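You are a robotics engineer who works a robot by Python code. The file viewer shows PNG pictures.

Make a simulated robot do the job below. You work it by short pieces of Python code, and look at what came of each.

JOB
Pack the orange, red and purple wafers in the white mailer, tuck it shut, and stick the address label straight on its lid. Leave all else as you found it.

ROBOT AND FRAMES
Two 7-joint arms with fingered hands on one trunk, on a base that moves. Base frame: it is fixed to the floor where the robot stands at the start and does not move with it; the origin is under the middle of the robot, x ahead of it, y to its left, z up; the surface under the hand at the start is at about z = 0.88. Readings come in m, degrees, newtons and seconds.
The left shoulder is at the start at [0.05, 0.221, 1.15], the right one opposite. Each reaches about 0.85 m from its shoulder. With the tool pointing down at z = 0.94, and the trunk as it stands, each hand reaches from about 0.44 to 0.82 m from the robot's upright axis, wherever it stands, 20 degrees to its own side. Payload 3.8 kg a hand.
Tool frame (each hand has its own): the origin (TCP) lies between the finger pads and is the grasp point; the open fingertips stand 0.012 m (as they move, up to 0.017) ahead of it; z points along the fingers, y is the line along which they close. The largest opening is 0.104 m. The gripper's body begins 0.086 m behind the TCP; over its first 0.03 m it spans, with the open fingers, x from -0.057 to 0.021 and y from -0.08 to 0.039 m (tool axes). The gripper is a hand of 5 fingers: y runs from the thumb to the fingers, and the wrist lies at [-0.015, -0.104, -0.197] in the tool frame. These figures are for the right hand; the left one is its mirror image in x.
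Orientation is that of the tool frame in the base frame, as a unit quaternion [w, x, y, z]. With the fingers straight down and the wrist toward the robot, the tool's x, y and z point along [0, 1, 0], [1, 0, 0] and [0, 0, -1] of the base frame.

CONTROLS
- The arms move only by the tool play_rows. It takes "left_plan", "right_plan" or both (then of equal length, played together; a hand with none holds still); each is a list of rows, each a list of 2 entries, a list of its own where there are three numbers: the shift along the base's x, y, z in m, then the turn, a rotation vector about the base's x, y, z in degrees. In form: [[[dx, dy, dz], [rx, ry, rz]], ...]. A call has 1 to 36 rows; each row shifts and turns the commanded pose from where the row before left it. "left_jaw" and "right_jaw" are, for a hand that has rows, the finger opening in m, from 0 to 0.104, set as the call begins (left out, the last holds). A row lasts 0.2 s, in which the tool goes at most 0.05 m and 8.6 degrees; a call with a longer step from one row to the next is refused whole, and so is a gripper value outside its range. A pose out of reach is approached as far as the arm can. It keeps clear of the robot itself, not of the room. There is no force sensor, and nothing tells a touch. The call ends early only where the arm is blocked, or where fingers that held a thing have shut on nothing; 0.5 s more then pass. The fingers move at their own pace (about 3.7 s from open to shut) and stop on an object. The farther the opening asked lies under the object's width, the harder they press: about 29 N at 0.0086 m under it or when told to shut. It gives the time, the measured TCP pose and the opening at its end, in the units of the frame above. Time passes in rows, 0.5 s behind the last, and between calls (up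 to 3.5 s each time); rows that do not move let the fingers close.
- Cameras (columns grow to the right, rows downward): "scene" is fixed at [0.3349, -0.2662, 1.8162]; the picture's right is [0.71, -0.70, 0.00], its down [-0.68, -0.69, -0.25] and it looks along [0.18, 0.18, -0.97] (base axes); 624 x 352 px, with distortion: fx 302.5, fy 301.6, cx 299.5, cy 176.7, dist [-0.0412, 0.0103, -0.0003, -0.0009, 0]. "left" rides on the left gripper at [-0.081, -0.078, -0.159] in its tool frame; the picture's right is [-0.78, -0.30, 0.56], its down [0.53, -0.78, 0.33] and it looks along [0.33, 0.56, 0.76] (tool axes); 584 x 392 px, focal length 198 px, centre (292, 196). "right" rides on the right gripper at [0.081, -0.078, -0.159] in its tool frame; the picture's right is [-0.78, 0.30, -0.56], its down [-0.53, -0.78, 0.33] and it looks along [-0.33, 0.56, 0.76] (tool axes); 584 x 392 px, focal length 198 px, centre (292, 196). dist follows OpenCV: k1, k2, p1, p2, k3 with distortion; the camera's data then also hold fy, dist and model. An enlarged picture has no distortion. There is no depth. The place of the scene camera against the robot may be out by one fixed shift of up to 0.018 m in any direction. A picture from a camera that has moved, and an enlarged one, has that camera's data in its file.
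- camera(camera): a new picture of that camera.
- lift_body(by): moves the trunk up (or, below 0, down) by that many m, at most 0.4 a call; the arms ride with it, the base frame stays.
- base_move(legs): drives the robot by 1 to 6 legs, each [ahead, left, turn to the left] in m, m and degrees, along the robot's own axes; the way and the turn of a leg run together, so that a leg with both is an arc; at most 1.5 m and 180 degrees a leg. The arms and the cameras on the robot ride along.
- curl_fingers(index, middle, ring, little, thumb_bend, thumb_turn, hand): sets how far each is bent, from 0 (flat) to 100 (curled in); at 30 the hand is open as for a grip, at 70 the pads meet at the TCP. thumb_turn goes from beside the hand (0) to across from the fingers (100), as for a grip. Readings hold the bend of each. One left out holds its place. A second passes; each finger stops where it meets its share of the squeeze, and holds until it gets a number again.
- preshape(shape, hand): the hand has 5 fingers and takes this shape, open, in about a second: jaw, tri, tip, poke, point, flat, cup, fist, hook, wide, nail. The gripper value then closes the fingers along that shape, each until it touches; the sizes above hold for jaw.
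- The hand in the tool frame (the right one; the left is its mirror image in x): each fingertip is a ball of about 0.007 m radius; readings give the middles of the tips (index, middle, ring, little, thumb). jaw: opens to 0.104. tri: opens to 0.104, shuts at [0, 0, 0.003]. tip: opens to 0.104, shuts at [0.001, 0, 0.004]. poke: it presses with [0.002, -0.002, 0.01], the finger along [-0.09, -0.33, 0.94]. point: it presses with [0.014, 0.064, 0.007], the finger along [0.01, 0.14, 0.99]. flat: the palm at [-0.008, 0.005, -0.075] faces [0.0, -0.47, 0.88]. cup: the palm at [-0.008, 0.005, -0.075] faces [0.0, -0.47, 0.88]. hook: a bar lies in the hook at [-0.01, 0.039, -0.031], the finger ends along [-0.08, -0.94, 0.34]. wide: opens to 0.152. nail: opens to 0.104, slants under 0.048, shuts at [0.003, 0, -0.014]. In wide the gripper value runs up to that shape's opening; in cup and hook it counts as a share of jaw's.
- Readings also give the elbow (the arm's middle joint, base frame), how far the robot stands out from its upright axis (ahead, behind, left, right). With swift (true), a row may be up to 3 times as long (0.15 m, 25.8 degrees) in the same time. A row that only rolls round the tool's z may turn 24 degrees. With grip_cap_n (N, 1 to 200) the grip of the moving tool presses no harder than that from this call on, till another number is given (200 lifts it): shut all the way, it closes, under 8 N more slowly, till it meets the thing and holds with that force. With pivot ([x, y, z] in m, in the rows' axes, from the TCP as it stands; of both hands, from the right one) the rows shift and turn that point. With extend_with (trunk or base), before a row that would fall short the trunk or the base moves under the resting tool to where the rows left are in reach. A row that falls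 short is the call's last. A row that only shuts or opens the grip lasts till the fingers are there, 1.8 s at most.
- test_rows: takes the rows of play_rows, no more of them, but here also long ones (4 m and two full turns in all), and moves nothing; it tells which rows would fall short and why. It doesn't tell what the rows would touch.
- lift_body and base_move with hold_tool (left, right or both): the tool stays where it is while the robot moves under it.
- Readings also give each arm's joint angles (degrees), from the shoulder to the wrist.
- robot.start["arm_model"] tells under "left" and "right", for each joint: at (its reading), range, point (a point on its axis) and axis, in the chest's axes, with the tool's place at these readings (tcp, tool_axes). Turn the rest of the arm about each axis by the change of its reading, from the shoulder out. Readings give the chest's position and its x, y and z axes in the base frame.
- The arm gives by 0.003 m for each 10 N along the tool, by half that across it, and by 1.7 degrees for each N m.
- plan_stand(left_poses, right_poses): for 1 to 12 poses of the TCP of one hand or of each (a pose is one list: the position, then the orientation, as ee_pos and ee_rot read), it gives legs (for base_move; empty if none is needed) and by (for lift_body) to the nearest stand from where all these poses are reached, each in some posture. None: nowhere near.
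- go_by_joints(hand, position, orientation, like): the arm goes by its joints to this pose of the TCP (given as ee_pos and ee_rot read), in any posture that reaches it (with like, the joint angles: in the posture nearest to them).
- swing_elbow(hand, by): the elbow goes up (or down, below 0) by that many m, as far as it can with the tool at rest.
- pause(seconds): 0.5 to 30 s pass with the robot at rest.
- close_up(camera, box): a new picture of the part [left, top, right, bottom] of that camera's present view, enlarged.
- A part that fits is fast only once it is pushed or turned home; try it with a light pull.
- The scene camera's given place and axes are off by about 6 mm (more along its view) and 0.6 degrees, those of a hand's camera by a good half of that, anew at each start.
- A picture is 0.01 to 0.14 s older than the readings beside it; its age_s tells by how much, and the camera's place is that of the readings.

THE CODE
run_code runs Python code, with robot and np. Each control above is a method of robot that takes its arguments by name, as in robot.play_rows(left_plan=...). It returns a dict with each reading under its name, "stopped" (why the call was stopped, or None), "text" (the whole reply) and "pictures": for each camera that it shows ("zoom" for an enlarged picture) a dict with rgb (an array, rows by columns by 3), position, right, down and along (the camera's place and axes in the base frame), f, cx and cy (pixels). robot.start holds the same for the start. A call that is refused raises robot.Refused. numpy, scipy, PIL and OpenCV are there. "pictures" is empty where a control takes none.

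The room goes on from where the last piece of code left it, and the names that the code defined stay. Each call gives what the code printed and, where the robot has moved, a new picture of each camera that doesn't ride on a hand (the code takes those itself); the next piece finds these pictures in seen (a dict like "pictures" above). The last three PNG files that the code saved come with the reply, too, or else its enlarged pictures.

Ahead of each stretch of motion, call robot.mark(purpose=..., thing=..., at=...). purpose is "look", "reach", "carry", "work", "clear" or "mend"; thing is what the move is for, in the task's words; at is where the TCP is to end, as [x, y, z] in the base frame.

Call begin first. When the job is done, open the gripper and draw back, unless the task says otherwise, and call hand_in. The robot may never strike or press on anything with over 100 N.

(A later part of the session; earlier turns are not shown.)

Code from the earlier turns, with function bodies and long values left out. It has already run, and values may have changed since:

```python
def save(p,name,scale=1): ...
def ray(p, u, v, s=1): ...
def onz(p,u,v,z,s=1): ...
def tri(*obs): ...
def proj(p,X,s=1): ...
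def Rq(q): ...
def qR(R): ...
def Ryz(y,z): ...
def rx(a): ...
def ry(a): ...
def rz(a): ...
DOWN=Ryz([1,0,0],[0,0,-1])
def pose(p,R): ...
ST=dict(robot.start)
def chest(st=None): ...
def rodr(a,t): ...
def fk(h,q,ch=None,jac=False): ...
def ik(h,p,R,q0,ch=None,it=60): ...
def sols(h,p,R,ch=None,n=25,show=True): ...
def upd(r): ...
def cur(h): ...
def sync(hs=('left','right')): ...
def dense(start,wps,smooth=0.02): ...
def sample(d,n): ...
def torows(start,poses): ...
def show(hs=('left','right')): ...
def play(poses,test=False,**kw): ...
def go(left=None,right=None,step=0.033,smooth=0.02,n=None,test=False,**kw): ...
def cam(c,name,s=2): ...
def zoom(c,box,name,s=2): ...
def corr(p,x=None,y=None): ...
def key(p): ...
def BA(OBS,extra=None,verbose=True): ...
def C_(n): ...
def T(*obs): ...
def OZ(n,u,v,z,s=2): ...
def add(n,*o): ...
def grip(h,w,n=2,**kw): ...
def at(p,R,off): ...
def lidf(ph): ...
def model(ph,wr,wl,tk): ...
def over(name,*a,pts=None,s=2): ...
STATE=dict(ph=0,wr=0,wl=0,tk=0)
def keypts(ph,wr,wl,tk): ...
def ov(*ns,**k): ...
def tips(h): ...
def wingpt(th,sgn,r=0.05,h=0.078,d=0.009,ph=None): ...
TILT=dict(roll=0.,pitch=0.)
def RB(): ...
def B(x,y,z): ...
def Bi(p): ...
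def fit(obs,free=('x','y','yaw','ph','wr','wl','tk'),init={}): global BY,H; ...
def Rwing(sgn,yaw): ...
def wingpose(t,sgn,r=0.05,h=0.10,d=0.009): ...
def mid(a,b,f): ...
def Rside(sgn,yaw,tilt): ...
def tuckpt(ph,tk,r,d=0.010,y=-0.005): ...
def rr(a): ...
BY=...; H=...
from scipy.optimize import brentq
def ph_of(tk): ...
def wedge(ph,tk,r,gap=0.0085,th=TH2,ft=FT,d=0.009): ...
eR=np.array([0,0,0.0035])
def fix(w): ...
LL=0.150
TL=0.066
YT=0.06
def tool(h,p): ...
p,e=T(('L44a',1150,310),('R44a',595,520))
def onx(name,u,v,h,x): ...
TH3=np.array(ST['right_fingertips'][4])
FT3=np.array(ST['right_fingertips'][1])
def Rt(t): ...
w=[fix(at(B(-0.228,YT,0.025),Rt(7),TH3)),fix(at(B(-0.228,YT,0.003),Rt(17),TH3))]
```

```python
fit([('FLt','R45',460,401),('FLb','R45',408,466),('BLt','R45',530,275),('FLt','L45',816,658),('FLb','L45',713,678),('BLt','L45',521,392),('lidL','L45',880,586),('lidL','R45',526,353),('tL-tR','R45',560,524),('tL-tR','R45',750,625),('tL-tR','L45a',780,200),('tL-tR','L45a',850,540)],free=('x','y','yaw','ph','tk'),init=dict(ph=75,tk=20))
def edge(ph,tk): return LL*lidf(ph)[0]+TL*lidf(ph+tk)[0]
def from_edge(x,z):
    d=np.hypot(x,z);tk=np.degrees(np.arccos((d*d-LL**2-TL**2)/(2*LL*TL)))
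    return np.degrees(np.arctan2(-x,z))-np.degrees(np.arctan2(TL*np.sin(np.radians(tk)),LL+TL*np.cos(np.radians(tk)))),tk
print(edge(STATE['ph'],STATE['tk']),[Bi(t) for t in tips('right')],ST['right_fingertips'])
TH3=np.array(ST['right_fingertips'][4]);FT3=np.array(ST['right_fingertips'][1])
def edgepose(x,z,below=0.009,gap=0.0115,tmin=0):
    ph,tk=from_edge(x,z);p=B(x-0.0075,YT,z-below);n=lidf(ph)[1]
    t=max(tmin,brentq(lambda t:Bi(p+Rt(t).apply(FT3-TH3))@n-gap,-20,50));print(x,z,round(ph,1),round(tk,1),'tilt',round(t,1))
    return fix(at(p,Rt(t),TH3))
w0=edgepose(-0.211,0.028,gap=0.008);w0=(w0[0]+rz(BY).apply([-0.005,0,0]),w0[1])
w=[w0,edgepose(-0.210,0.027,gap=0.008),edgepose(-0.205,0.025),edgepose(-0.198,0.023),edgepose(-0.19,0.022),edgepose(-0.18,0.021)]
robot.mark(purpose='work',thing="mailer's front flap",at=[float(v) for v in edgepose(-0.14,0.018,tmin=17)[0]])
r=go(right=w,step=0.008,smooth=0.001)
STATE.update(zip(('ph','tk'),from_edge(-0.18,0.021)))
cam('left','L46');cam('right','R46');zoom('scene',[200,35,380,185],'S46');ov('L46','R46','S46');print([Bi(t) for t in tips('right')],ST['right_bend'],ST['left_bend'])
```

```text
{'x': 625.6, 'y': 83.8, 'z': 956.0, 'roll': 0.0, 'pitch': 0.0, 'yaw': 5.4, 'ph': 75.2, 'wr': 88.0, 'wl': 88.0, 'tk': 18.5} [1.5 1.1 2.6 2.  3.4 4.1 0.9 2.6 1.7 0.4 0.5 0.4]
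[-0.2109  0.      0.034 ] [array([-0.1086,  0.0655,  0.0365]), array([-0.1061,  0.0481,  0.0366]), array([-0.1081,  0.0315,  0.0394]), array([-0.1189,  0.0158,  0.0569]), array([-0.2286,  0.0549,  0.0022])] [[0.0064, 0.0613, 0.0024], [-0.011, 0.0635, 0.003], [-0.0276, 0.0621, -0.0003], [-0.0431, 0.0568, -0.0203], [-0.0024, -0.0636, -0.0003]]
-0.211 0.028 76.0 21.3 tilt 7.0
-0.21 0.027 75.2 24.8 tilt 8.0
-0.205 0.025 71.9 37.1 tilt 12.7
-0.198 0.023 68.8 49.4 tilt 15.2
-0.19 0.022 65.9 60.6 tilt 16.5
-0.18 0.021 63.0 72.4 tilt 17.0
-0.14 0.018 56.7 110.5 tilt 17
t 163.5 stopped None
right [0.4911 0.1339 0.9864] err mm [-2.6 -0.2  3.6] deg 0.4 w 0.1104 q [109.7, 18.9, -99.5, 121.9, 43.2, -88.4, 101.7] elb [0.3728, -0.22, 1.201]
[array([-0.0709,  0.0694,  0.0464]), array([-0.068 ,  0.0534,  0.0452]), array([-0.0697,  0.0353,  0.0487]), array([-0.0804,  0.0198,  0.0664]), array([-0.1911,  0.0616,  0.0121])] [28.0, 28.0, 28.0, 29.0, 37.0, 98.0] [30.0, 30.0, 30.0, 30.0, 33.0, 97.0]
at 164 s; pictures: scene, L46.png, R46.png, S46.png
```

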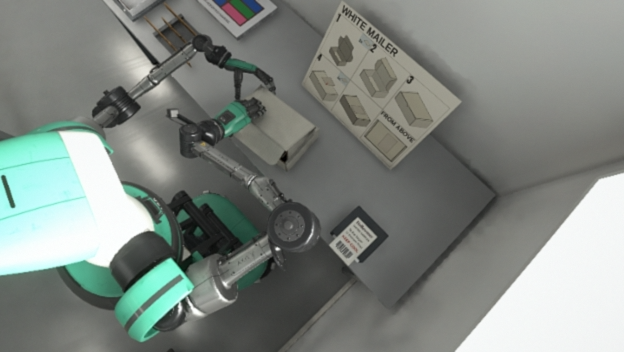

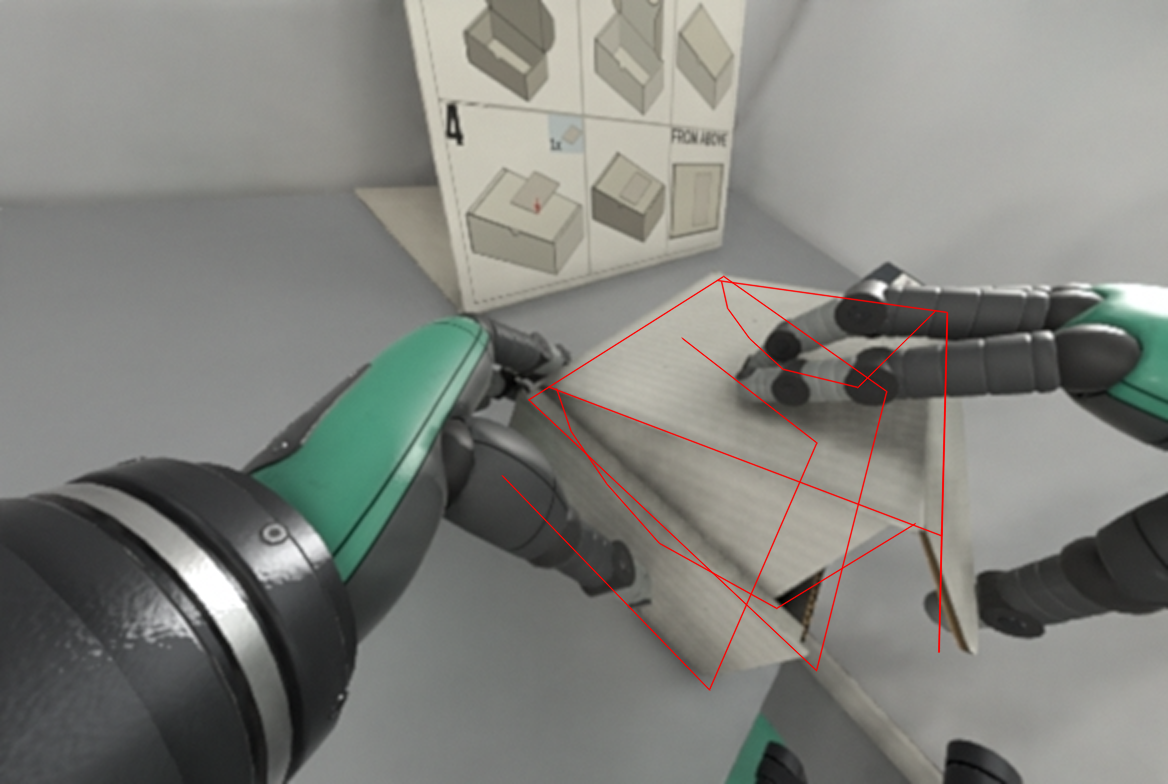

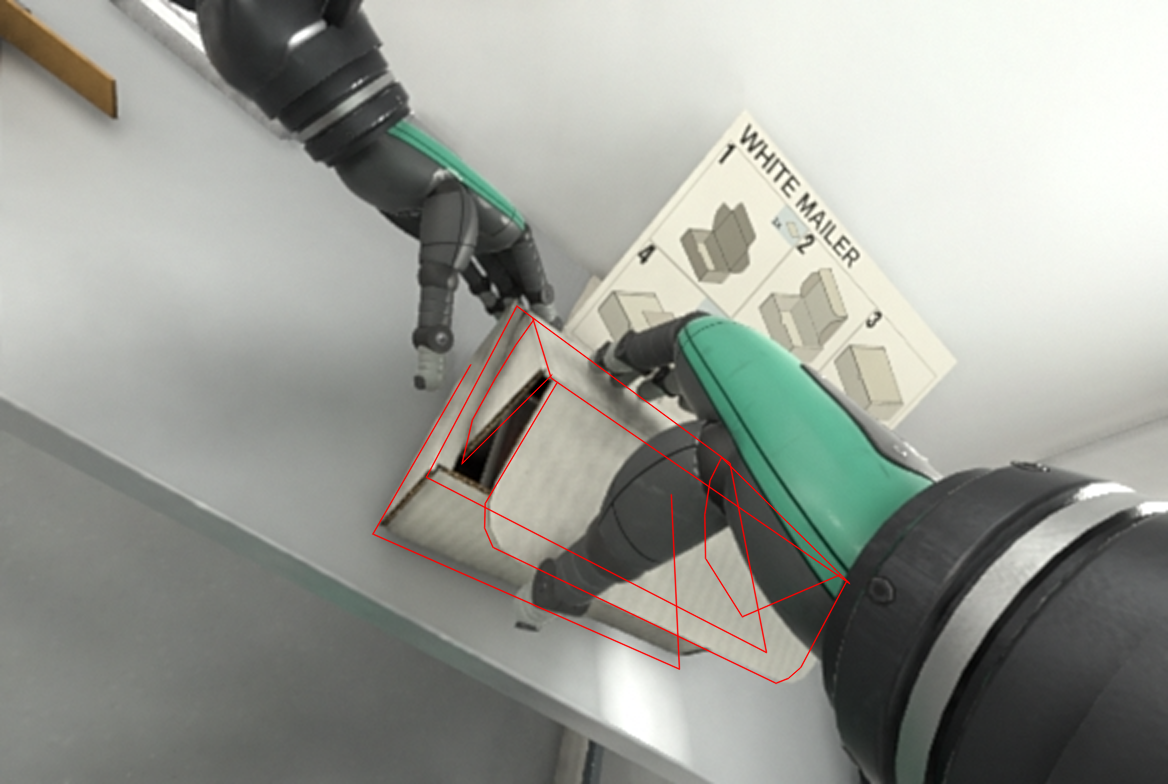

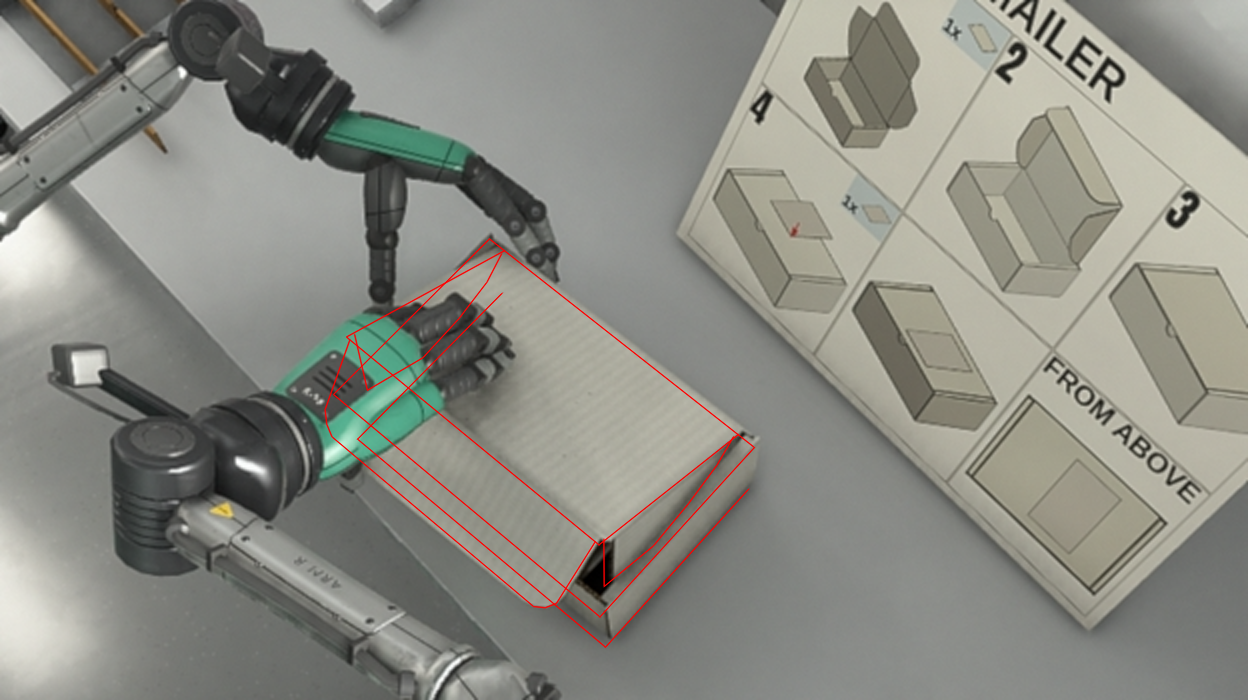

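```python
print(H, BY, STATE)
show()
```

```text
[0.6256 0.0838 0.956 ] 5.369853977249408 {'ph': np.float64(63.0318741575691), 'wr': 88, 'wl': 88, 'tk': np.float64(72.4058403500888)}
left [0.5788 0.1895 0.9383] err mm [0.4 1.3 0.9] deg 0.6 w 0.0988 q [41.7, 36.7, -21.9, 86.6, 96.7, -70.9, 8.8] elb [0.2512, 0.4592, 0.9647]
right [0.4911 0.1339 0.9864] err mm [-2.6 -0.2  3.6] deg 0.4 w 0.1104 q [109.7, 18.9, -99.5, 121.9, 43.2, -88.4, 101.7] elb [0.3728, -0.22, 1.201]
at 164 s; pictures: none, as the robot has not moved
```

```python
print(TILT, eR)
fit([('FLt','R46',433,465),('FLb','R46',377,528),('BLt','R46',517,306),('FLt','L46',809,654),('FLb','L46',712,677),('BLt','L46',520,392),('lidL','L46',914,535),('lidL','R46',544,370),('BRt','S46',760,439),('FRb','S46',611,641)],free=('x','y','yaw','ph'))
ov('L46','R46','S46')
```

```text
{'roll': 0.0, 'pitch': 0.0} [0.     0.     0.0035]
{'x': 631.1, 'y': 84.7, 'z': 956.0, 'roll': 0.0, 'pitch': 0.0, 'yaw': 5.7, 'ph': 64.4, 'wr': 88.0, 'wl': 88.0, 'tk': 72.4} [1.7 1.7 2.4 1.8 4.6 1.4 1.3 2.3 1.6 0.9]
at 164 s; pictures: L46.png, R46.png, S46.png
```

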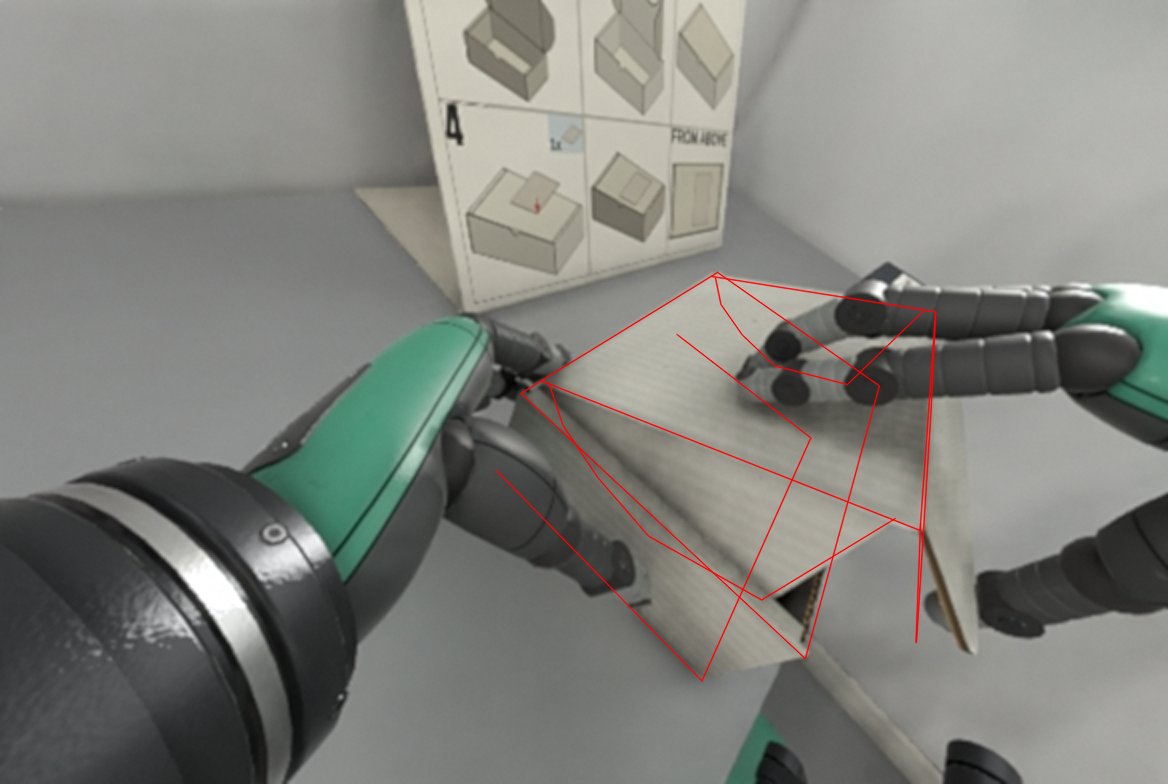

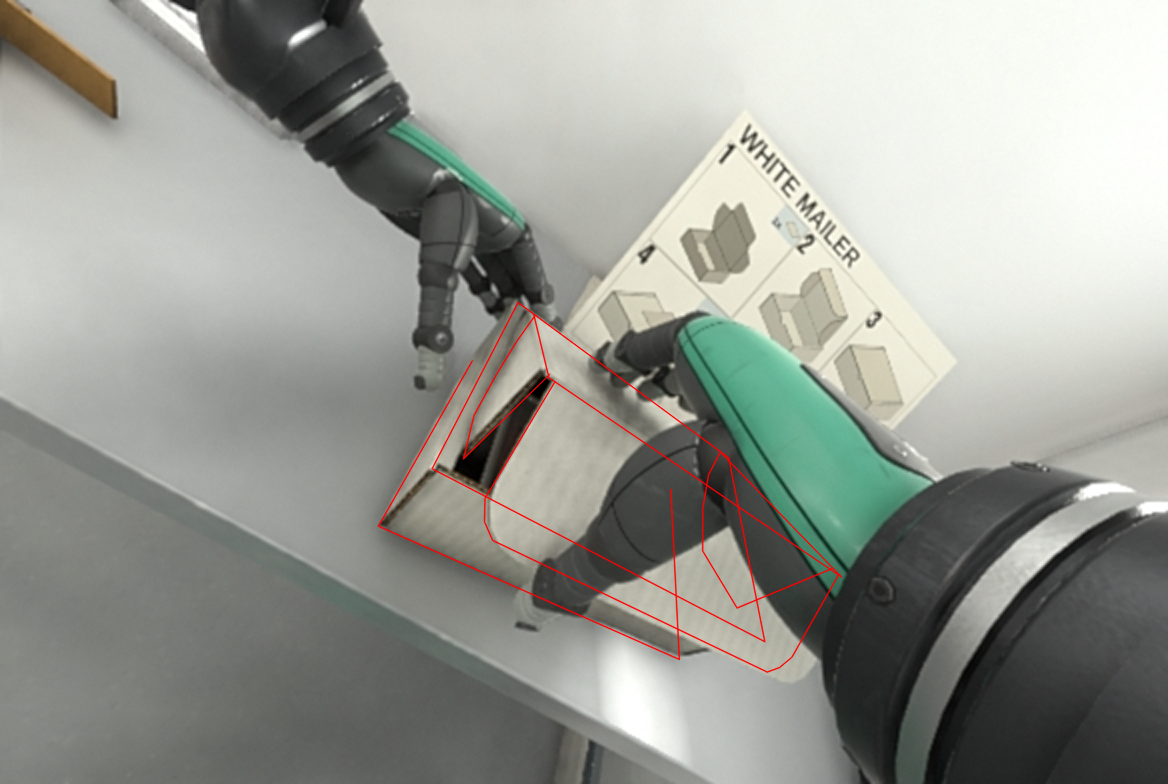

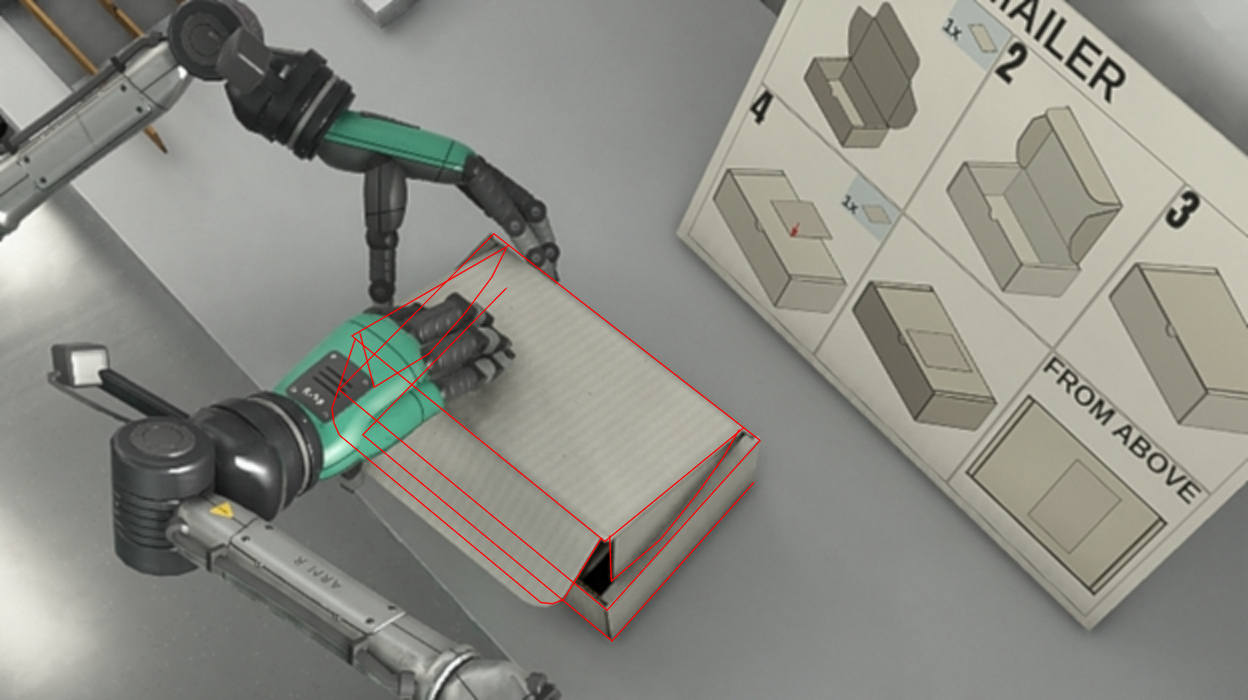

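```python
fit([('tL-tR','L46',974,652),('tL-tR','R46',780,681),('tL-tR','R46',640,613),('tL-tR','S46',522,604),('tL-tR','S46',400,511),('lidL','L46',920,531),('lidL','R46',546,372),('lidR','S46',603,540)],free=('ph','tk'))
print(edge(STATE['ph'],STATE['tk']))
print(np.array([Bi(t) for t in tips('right')]))
print(np.array([Bi(t) for t in tips('left')]))
print(ST['right_fingertips'], ST['left_fingertips'])
print({k:v for k,v in ST.items() if 'bend' in k or 'curl' in k})
for x,z in [(-.186,.022),(-.175,.022),(-.165,.021),(-.155,.02),(-.147,.019),(-.14,.018)]:
    w=edgepose(x,z); print(w[0])
ov('L46','R46')
```

```text
{'x': 631.1, 'y': 84.7, 'z': 956.0, 'roll': 0.0, 'pitch': 0.0, 'yaw': 5.7, 'ph': 64.0, 'wr': 88.0, 'wl': 88.0, 'tk': 59.0} [0.6 1.3 1.8 0.8 5.  0.8 0.9 2.3]
[-0.1902  0.      0.0297]
[[-0.0761  0.0694  0.0464]
 [-0.0733  0.0534  0.0452]
 [-0.0751  0.0353  0.0487]
 [-0.0859  0.0198  0.0664]
 [-0.1963  0.0623  0.0121]]
[[ 0.0053  0.0729 -0.0145]
 [ 0.0099  0.0814 -0.0283]
 [ 0.0175  0.091  -0.0408]
 [ 0.0281  0.1135 -0.0428]
 [-0.0934  0.1398 -0.0188]]
[[0.0065, 0.0605, 0.0015], [-0.0095, 0.0628, 0.0035], [-0.0276, 0.0621, -0.0003], [-0.0431, 0.0568, -0.0203], [-0.0005, -0.0645, -0.0003]] [[-0.0063, 0.0592, 0.0034], [0.0105, 0.0586, 0.0034], [0.0278, 0.06, 0.0006], [0.0436, 0.0572, -0.0185], [0.0001, -0.06, 0.0017]]
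{'left_bend': [30.0, 30.0, 30.0, 30.0, 33.0, 97.0], 'right_bend': [28.0, 28.0, 28.0, 29.0, 37.0, 98.0]}
-0.186 0.022 64.6 65.5 tilt 16.7
[0.4931 0.1337 0.9835]
-0.175 0.022 61.4 77.6 tilt 16.3
[0.5041 0.1348 0.9831]
-0.165 0.021 59.4 87.7 tilt 15.3
[0.5144 0.1358 0.981 ]
-0.155 0.02 57.9 97.1 tilt 13.5
[0.5248 0.1368 0.9781]
-0.147 0.019 57.1 104.3 tilt 11.8
[0.5332 0.1377 0.9752]
-0.14 0.018 56.7 110.5 tilt 10.1
[0.5405 0.1384 0.9724]
at 164 s; pictures: L46.png, R46.png
```

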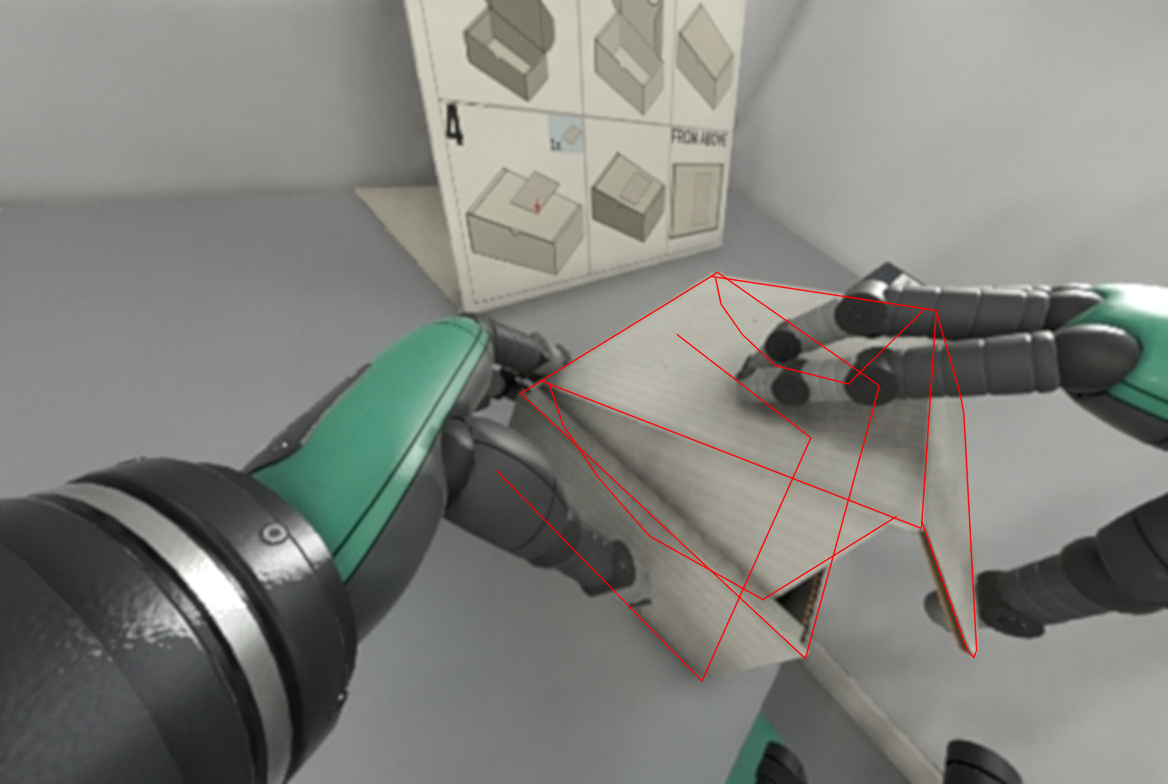

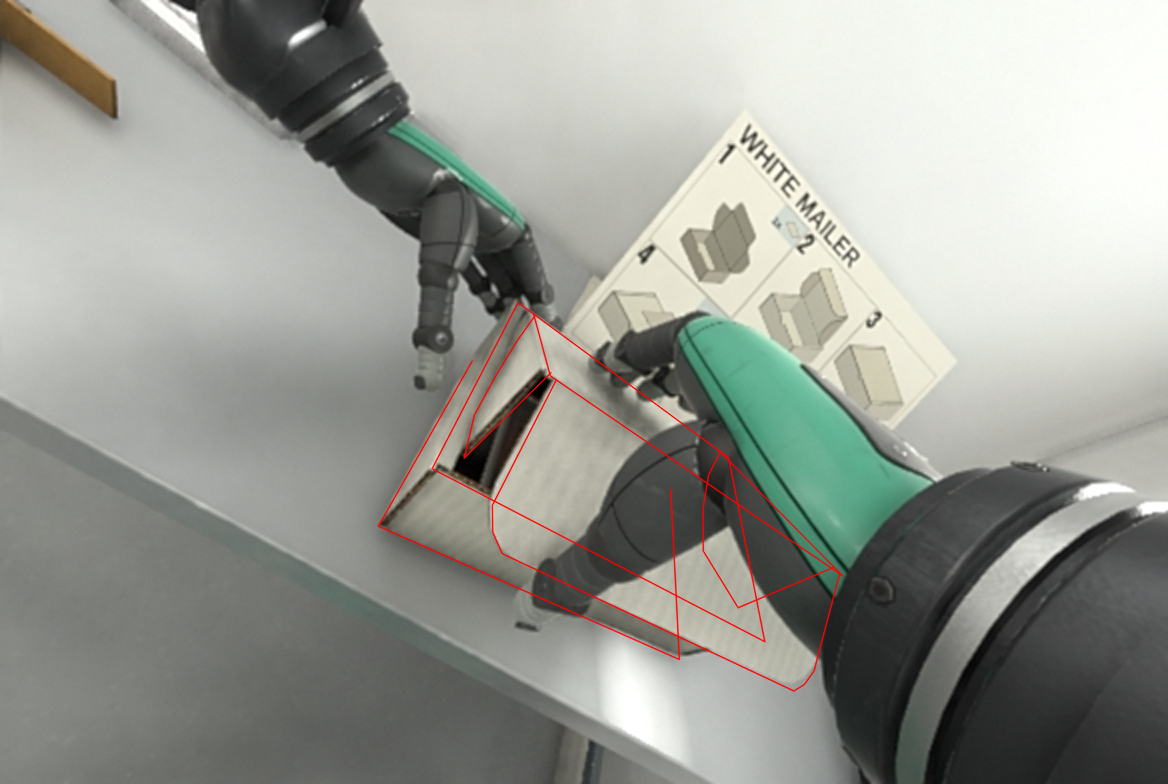

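```python
ws=[edgepose(x,z,below=0.017,gap=0.011) for x,z in [(-.178,.029),(-.166,.028),(-.155,.028)]]
robot.mark(purpose='work',thing='front flap of the white mailer',at=[float(v) for v in ws[-1][0]])
go(right=ws,n=8,smooth=0.005)
cam('left','L47');cam('right','R47');zoom('scene',[200,35,380,185],'S47')
print(np.array([Bi(t) for t in tips('right')]));print(np.array([Bi(t) for t in tips('left')]))
```

```text
-0.178 0.029 60.2 73.4 tilt 18.5
-0.166 0.028 57.4 85.7 tilt 17.4
-0.155 0.028 55.1 95.9 tilt 14.9
t 166.7 stopped None
right [0.5243 0.137  0.9826] err mm [-0.2  0.2  3.1] deg 0.4 w 0.1073 q [108.4, 19.3, -99.0, 115.3, 44.4, -83.4, 96.4] elb [0.3743, -0.2193, 1.1963]
[[-0.0423  0.0695  0.0406]
 [-0.0394  0.0535  0.0393]
 [-0.041   0.0354  0.0428]
 [-0.0511  0.0198  0.0607]
 [-0.1598  0.0616  0.0098]]
[[-0.0025  0.0754 -0.0165]
 [ 0.0103  0.0796 -0.0291]
 [ 0.018   0.0892 -0.0417]
 [ 0.0287  0.1116 -0.0437]
 [-0.0927  0.1387 -0.0198]]
at 167 s; pictures: scene, L47.png, R47.png, S47.png
```

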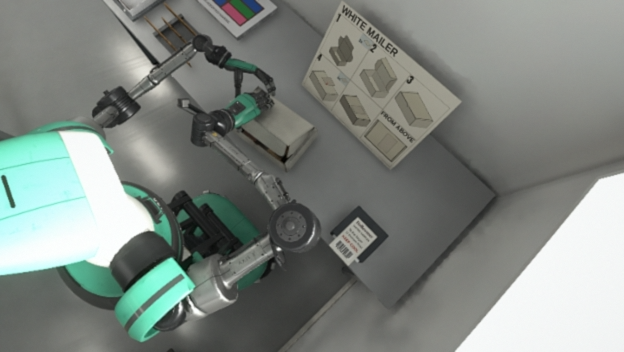

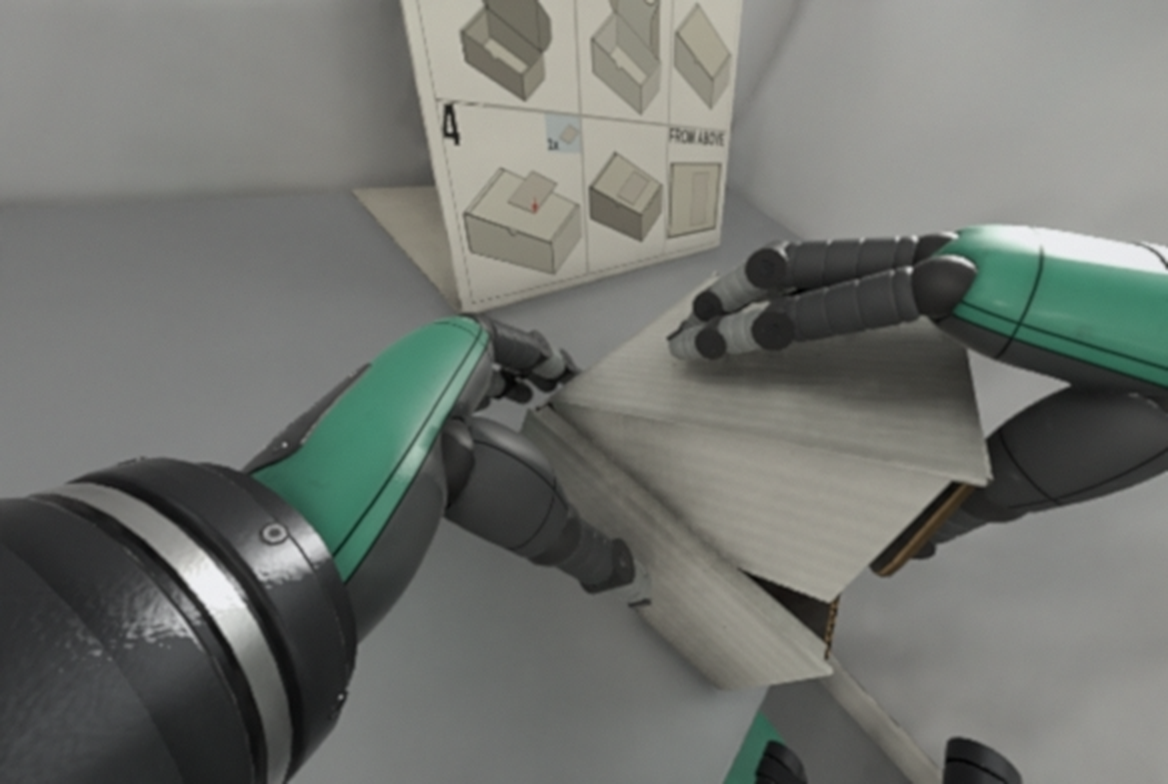

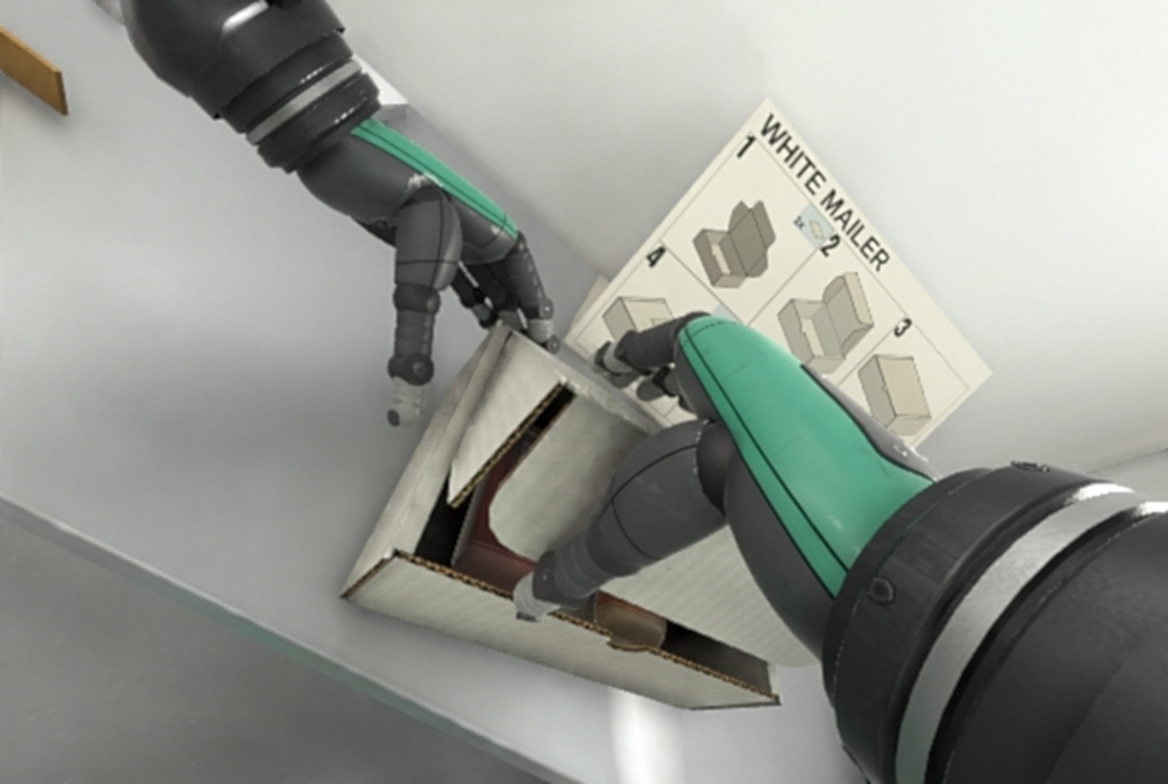

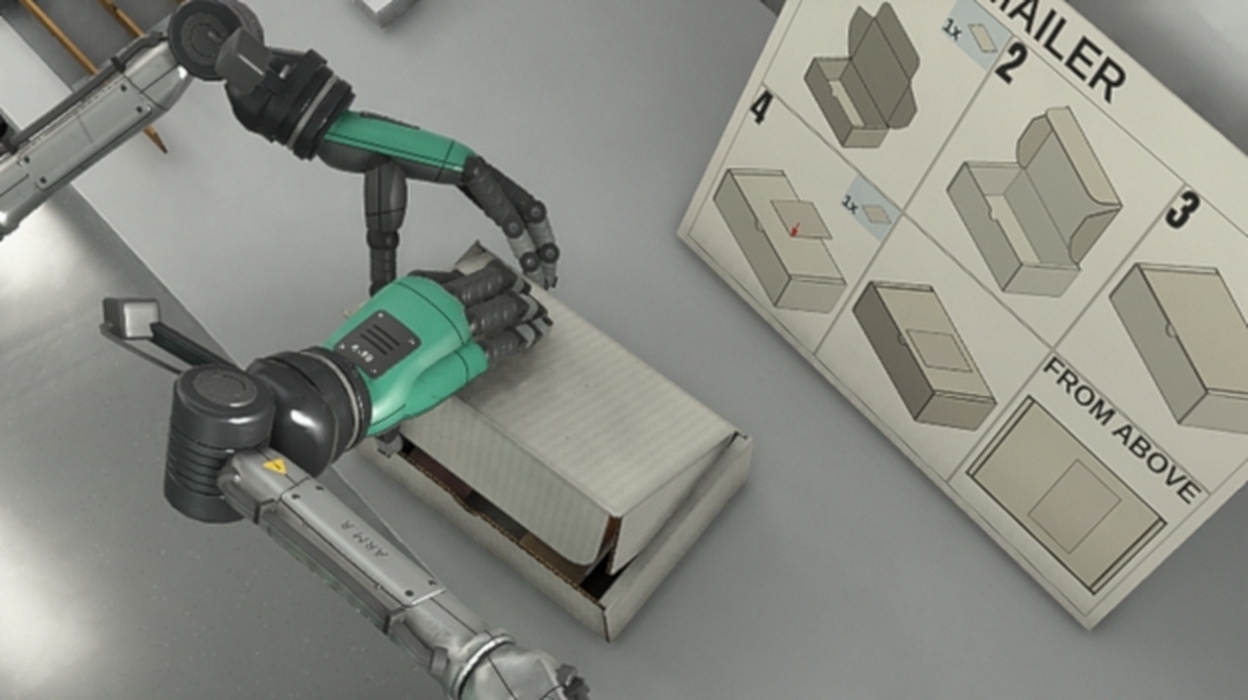

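```python
fit([('FLt','R47',395,549),('FLb','R47',341,597),('BLt','R47',499,322),('FRt','R47',779,703),('FRb','R47',692,709),('FLt','L47',831,673),('FLb','L47',724,689),('BLt','L47',529,409),('lidL','L47',985,483),('lidL','R47',568,387),('BRt','S47',752,440),('FRb','S47',610,641),('FRt','S47',606,611),('BLt','S47',479,242),('lidR','S47',615,515),
 ('tL-tR','L47',880,574),('tL-tR','R47',528,560),('tL-tR','R47',780,664),('tL-tR','S47',570,562),('tL-tR','S47',425,453)],free=('x','y','yaw','ph','tk'),init=dict(ph=52,tk=110))
print(edge(STATE['ph'],STATE['tk']))
print(np.array([Bi(t) for t in tips('right')]));print(np.array([Bi(t) for t in tips('left')]))
print({k:v for k,v in ST.items() if 'bend' in k or 'curl' in k})
n=lidf(STATE['ph'])[1];print([round(Bi(t)@n,4) for t in tips('right')])
ov('L47','R47','S47')
```

```text
{'x': 624.8, 'y': 88.4, 'z': 956.0, 'roll': 0.0, 'pitch': 0.0, 'yaw': 7.8, 'ph': 54.7, 'wr': 88.0, 'wl': 88.0, 'tk': 102.9} [2.1 0.8 2.  1.1 4.1 0.3 1.4 1.5 0.4 0.4 0.8 1.3 0.8 1.  1.3 0.1 0.3 2.  0.1 0.7]
[-0.1476  0.      0.0257]
[[-0.0339  0.0665  0.0406]
 [-0.0316  0.0504  0.0393]
 [-0.0338  0.0324  0.0428]
 [-0.0446  0.0172  0.0607]
 [-0.1516  0.063   0.0098]]
[[ 0.0061  0.071  -0.0165]
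 [ 0.019   0.0747 -0.0291]
 [ 0.027   0.084  -0.0417]
 [ 0.0386  0.106  -0.0437]
 [-0.0817  0.1375 -0.0198]]
{'left_bend': [37.0, 30.0, 30.0, 30.0, 30.0, 97.0], 'right_bend': [28.0, 28.0, 28.0, 29.0, 26.0, 98.0]}
[np.float64(0.0136), np.float64(0.0138), np.float64(0.0153), np.float64(0.0238), np.float64(-0.0796)]
at 167 s; pictures: L47.png, R47.png, S47.png
```

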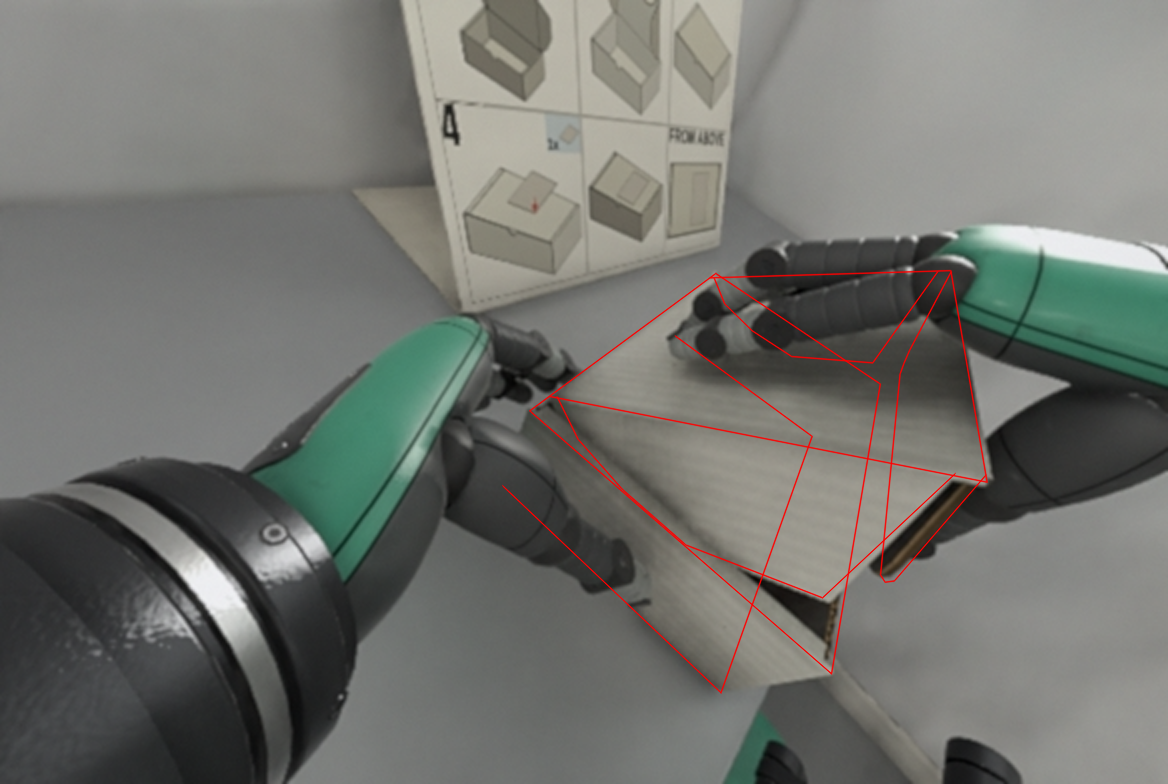

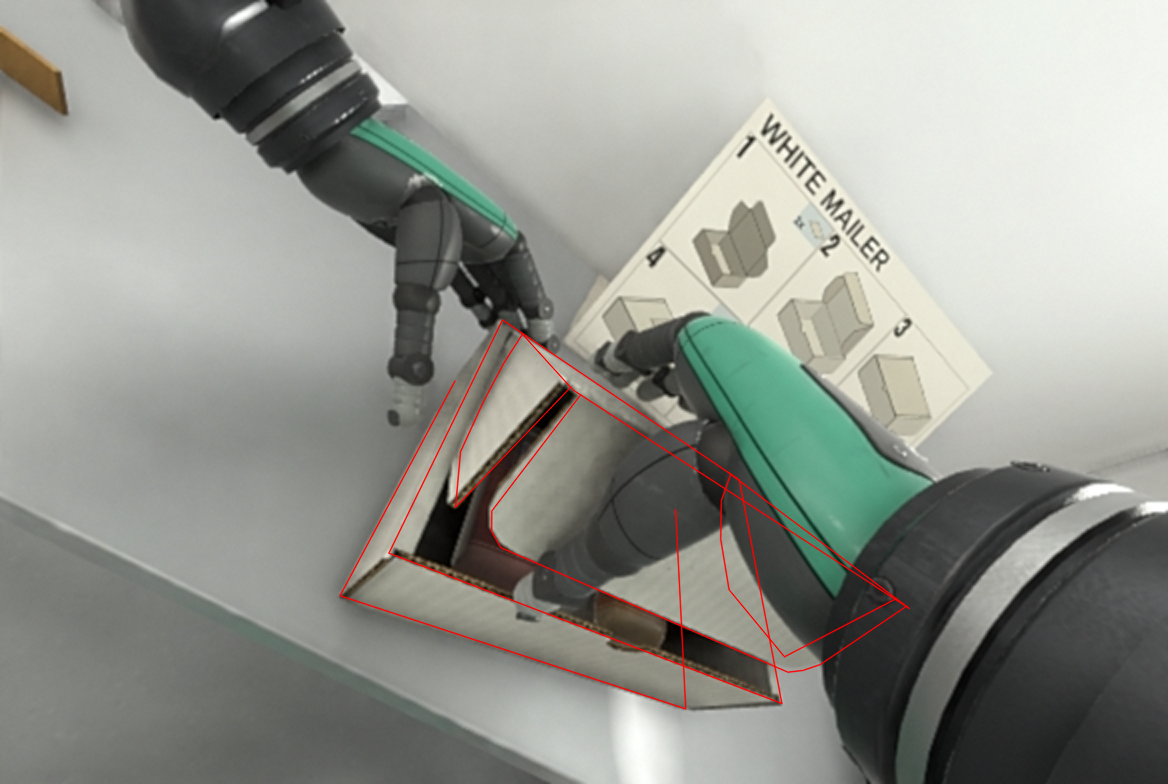

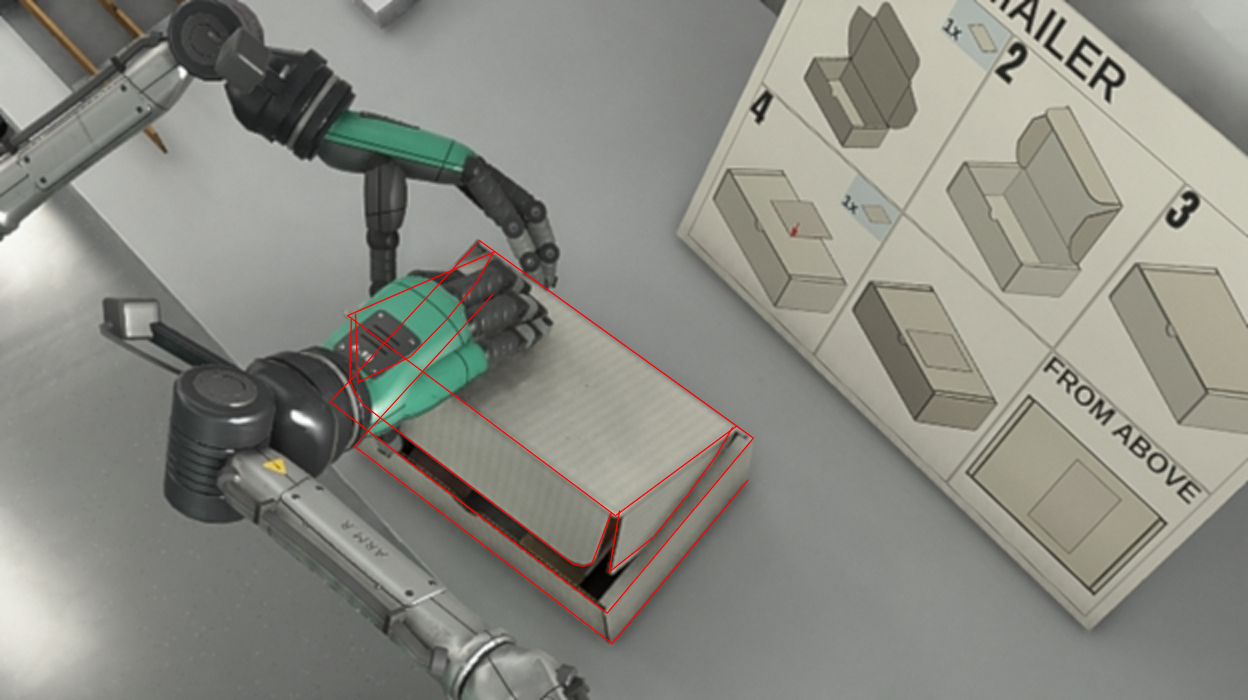

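```python
print(ST['right_fingertips'])
TH4=np.array(ST['right_fingertips'][4])
w=fix(at(B(-0.1465,0.063,0.0100),Rt(16),TH4))
robot.mark(purpose='work',thing='front flap of the white mailer',at=[float(v) for v in w[0]])
go(right=[w],n=2,smooth=0.002)
r=upd(robot.curl_fingers(index=49,middle=49,ring=49,hand='right'));print(r['stopped'],ST['right_bend']);show()
cam('left','L48');cam('right','R48');zoom('scene',[200,35,380,185],'S48')
print(np.array([Bi(t) for t in tips('right')]));print(np.array([Bi(t) for t in tips('left')]))
```

```text
[[0.0065, 0.0605, 0.0015], [-0.0095, 0.0628, 0.0035], [-0.0276, 0.0621, -0.0003], [-0.0431, 0.0568, -0.0203], [-0.0007, -0.061, 0.0012]]
t 167.5 stopped None
right [0.5279 0.1394 0.9832] err mm [-0.8 -0.1  2.7] deg 0.1 w 0.107 q [108.3, 19.6, -99.4, 115.3, 42.8, -81.7, 95.3] elb [0.3734, -0.222, 1.1947]
None [37.0, 43.0, 43.0, 29.0, 33.0, 98.0]
left [0.5772 0.1885 0.9379] err mm [-1.2  0.3  0.5] deg 0.2 w 0.1007 q [41.5, 36.6, -21.9, 86.8, 96.9, -71.2, 8.4] elb [0.247, 0.4555, 0.9652]
right [0.5294 0.1383 0.9848] err mm [ 0.7 -1.2  4.3] deg 0.5 w 0.0946 q [108.4, 19.6, -99.5, 115.3, 42.3, -81.6, 95.4] elb [0.3734, -0.222, 1.1947]
[[-0.039   0.069   0.0379]
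 [-0.0465  0.0514  0.0368]
 [-0.0479  0.0351  0.0376]
 [-0.0388  0.0196  0.0645]
 [-0.1453  0.0607  0.011 ]]
[[-0.0003  0.0734 -0.0182]
 [ 0.0167  0.0752 -0.0286]
 [ 0.0248  0.0845 -0.0411]
 [ 0.0364  0.1065 -0.0432]
 [-0.0838  0.1384 -0.0193]]
at 169 s; pictures: scene, L48.png, R48.png, S48.png
```

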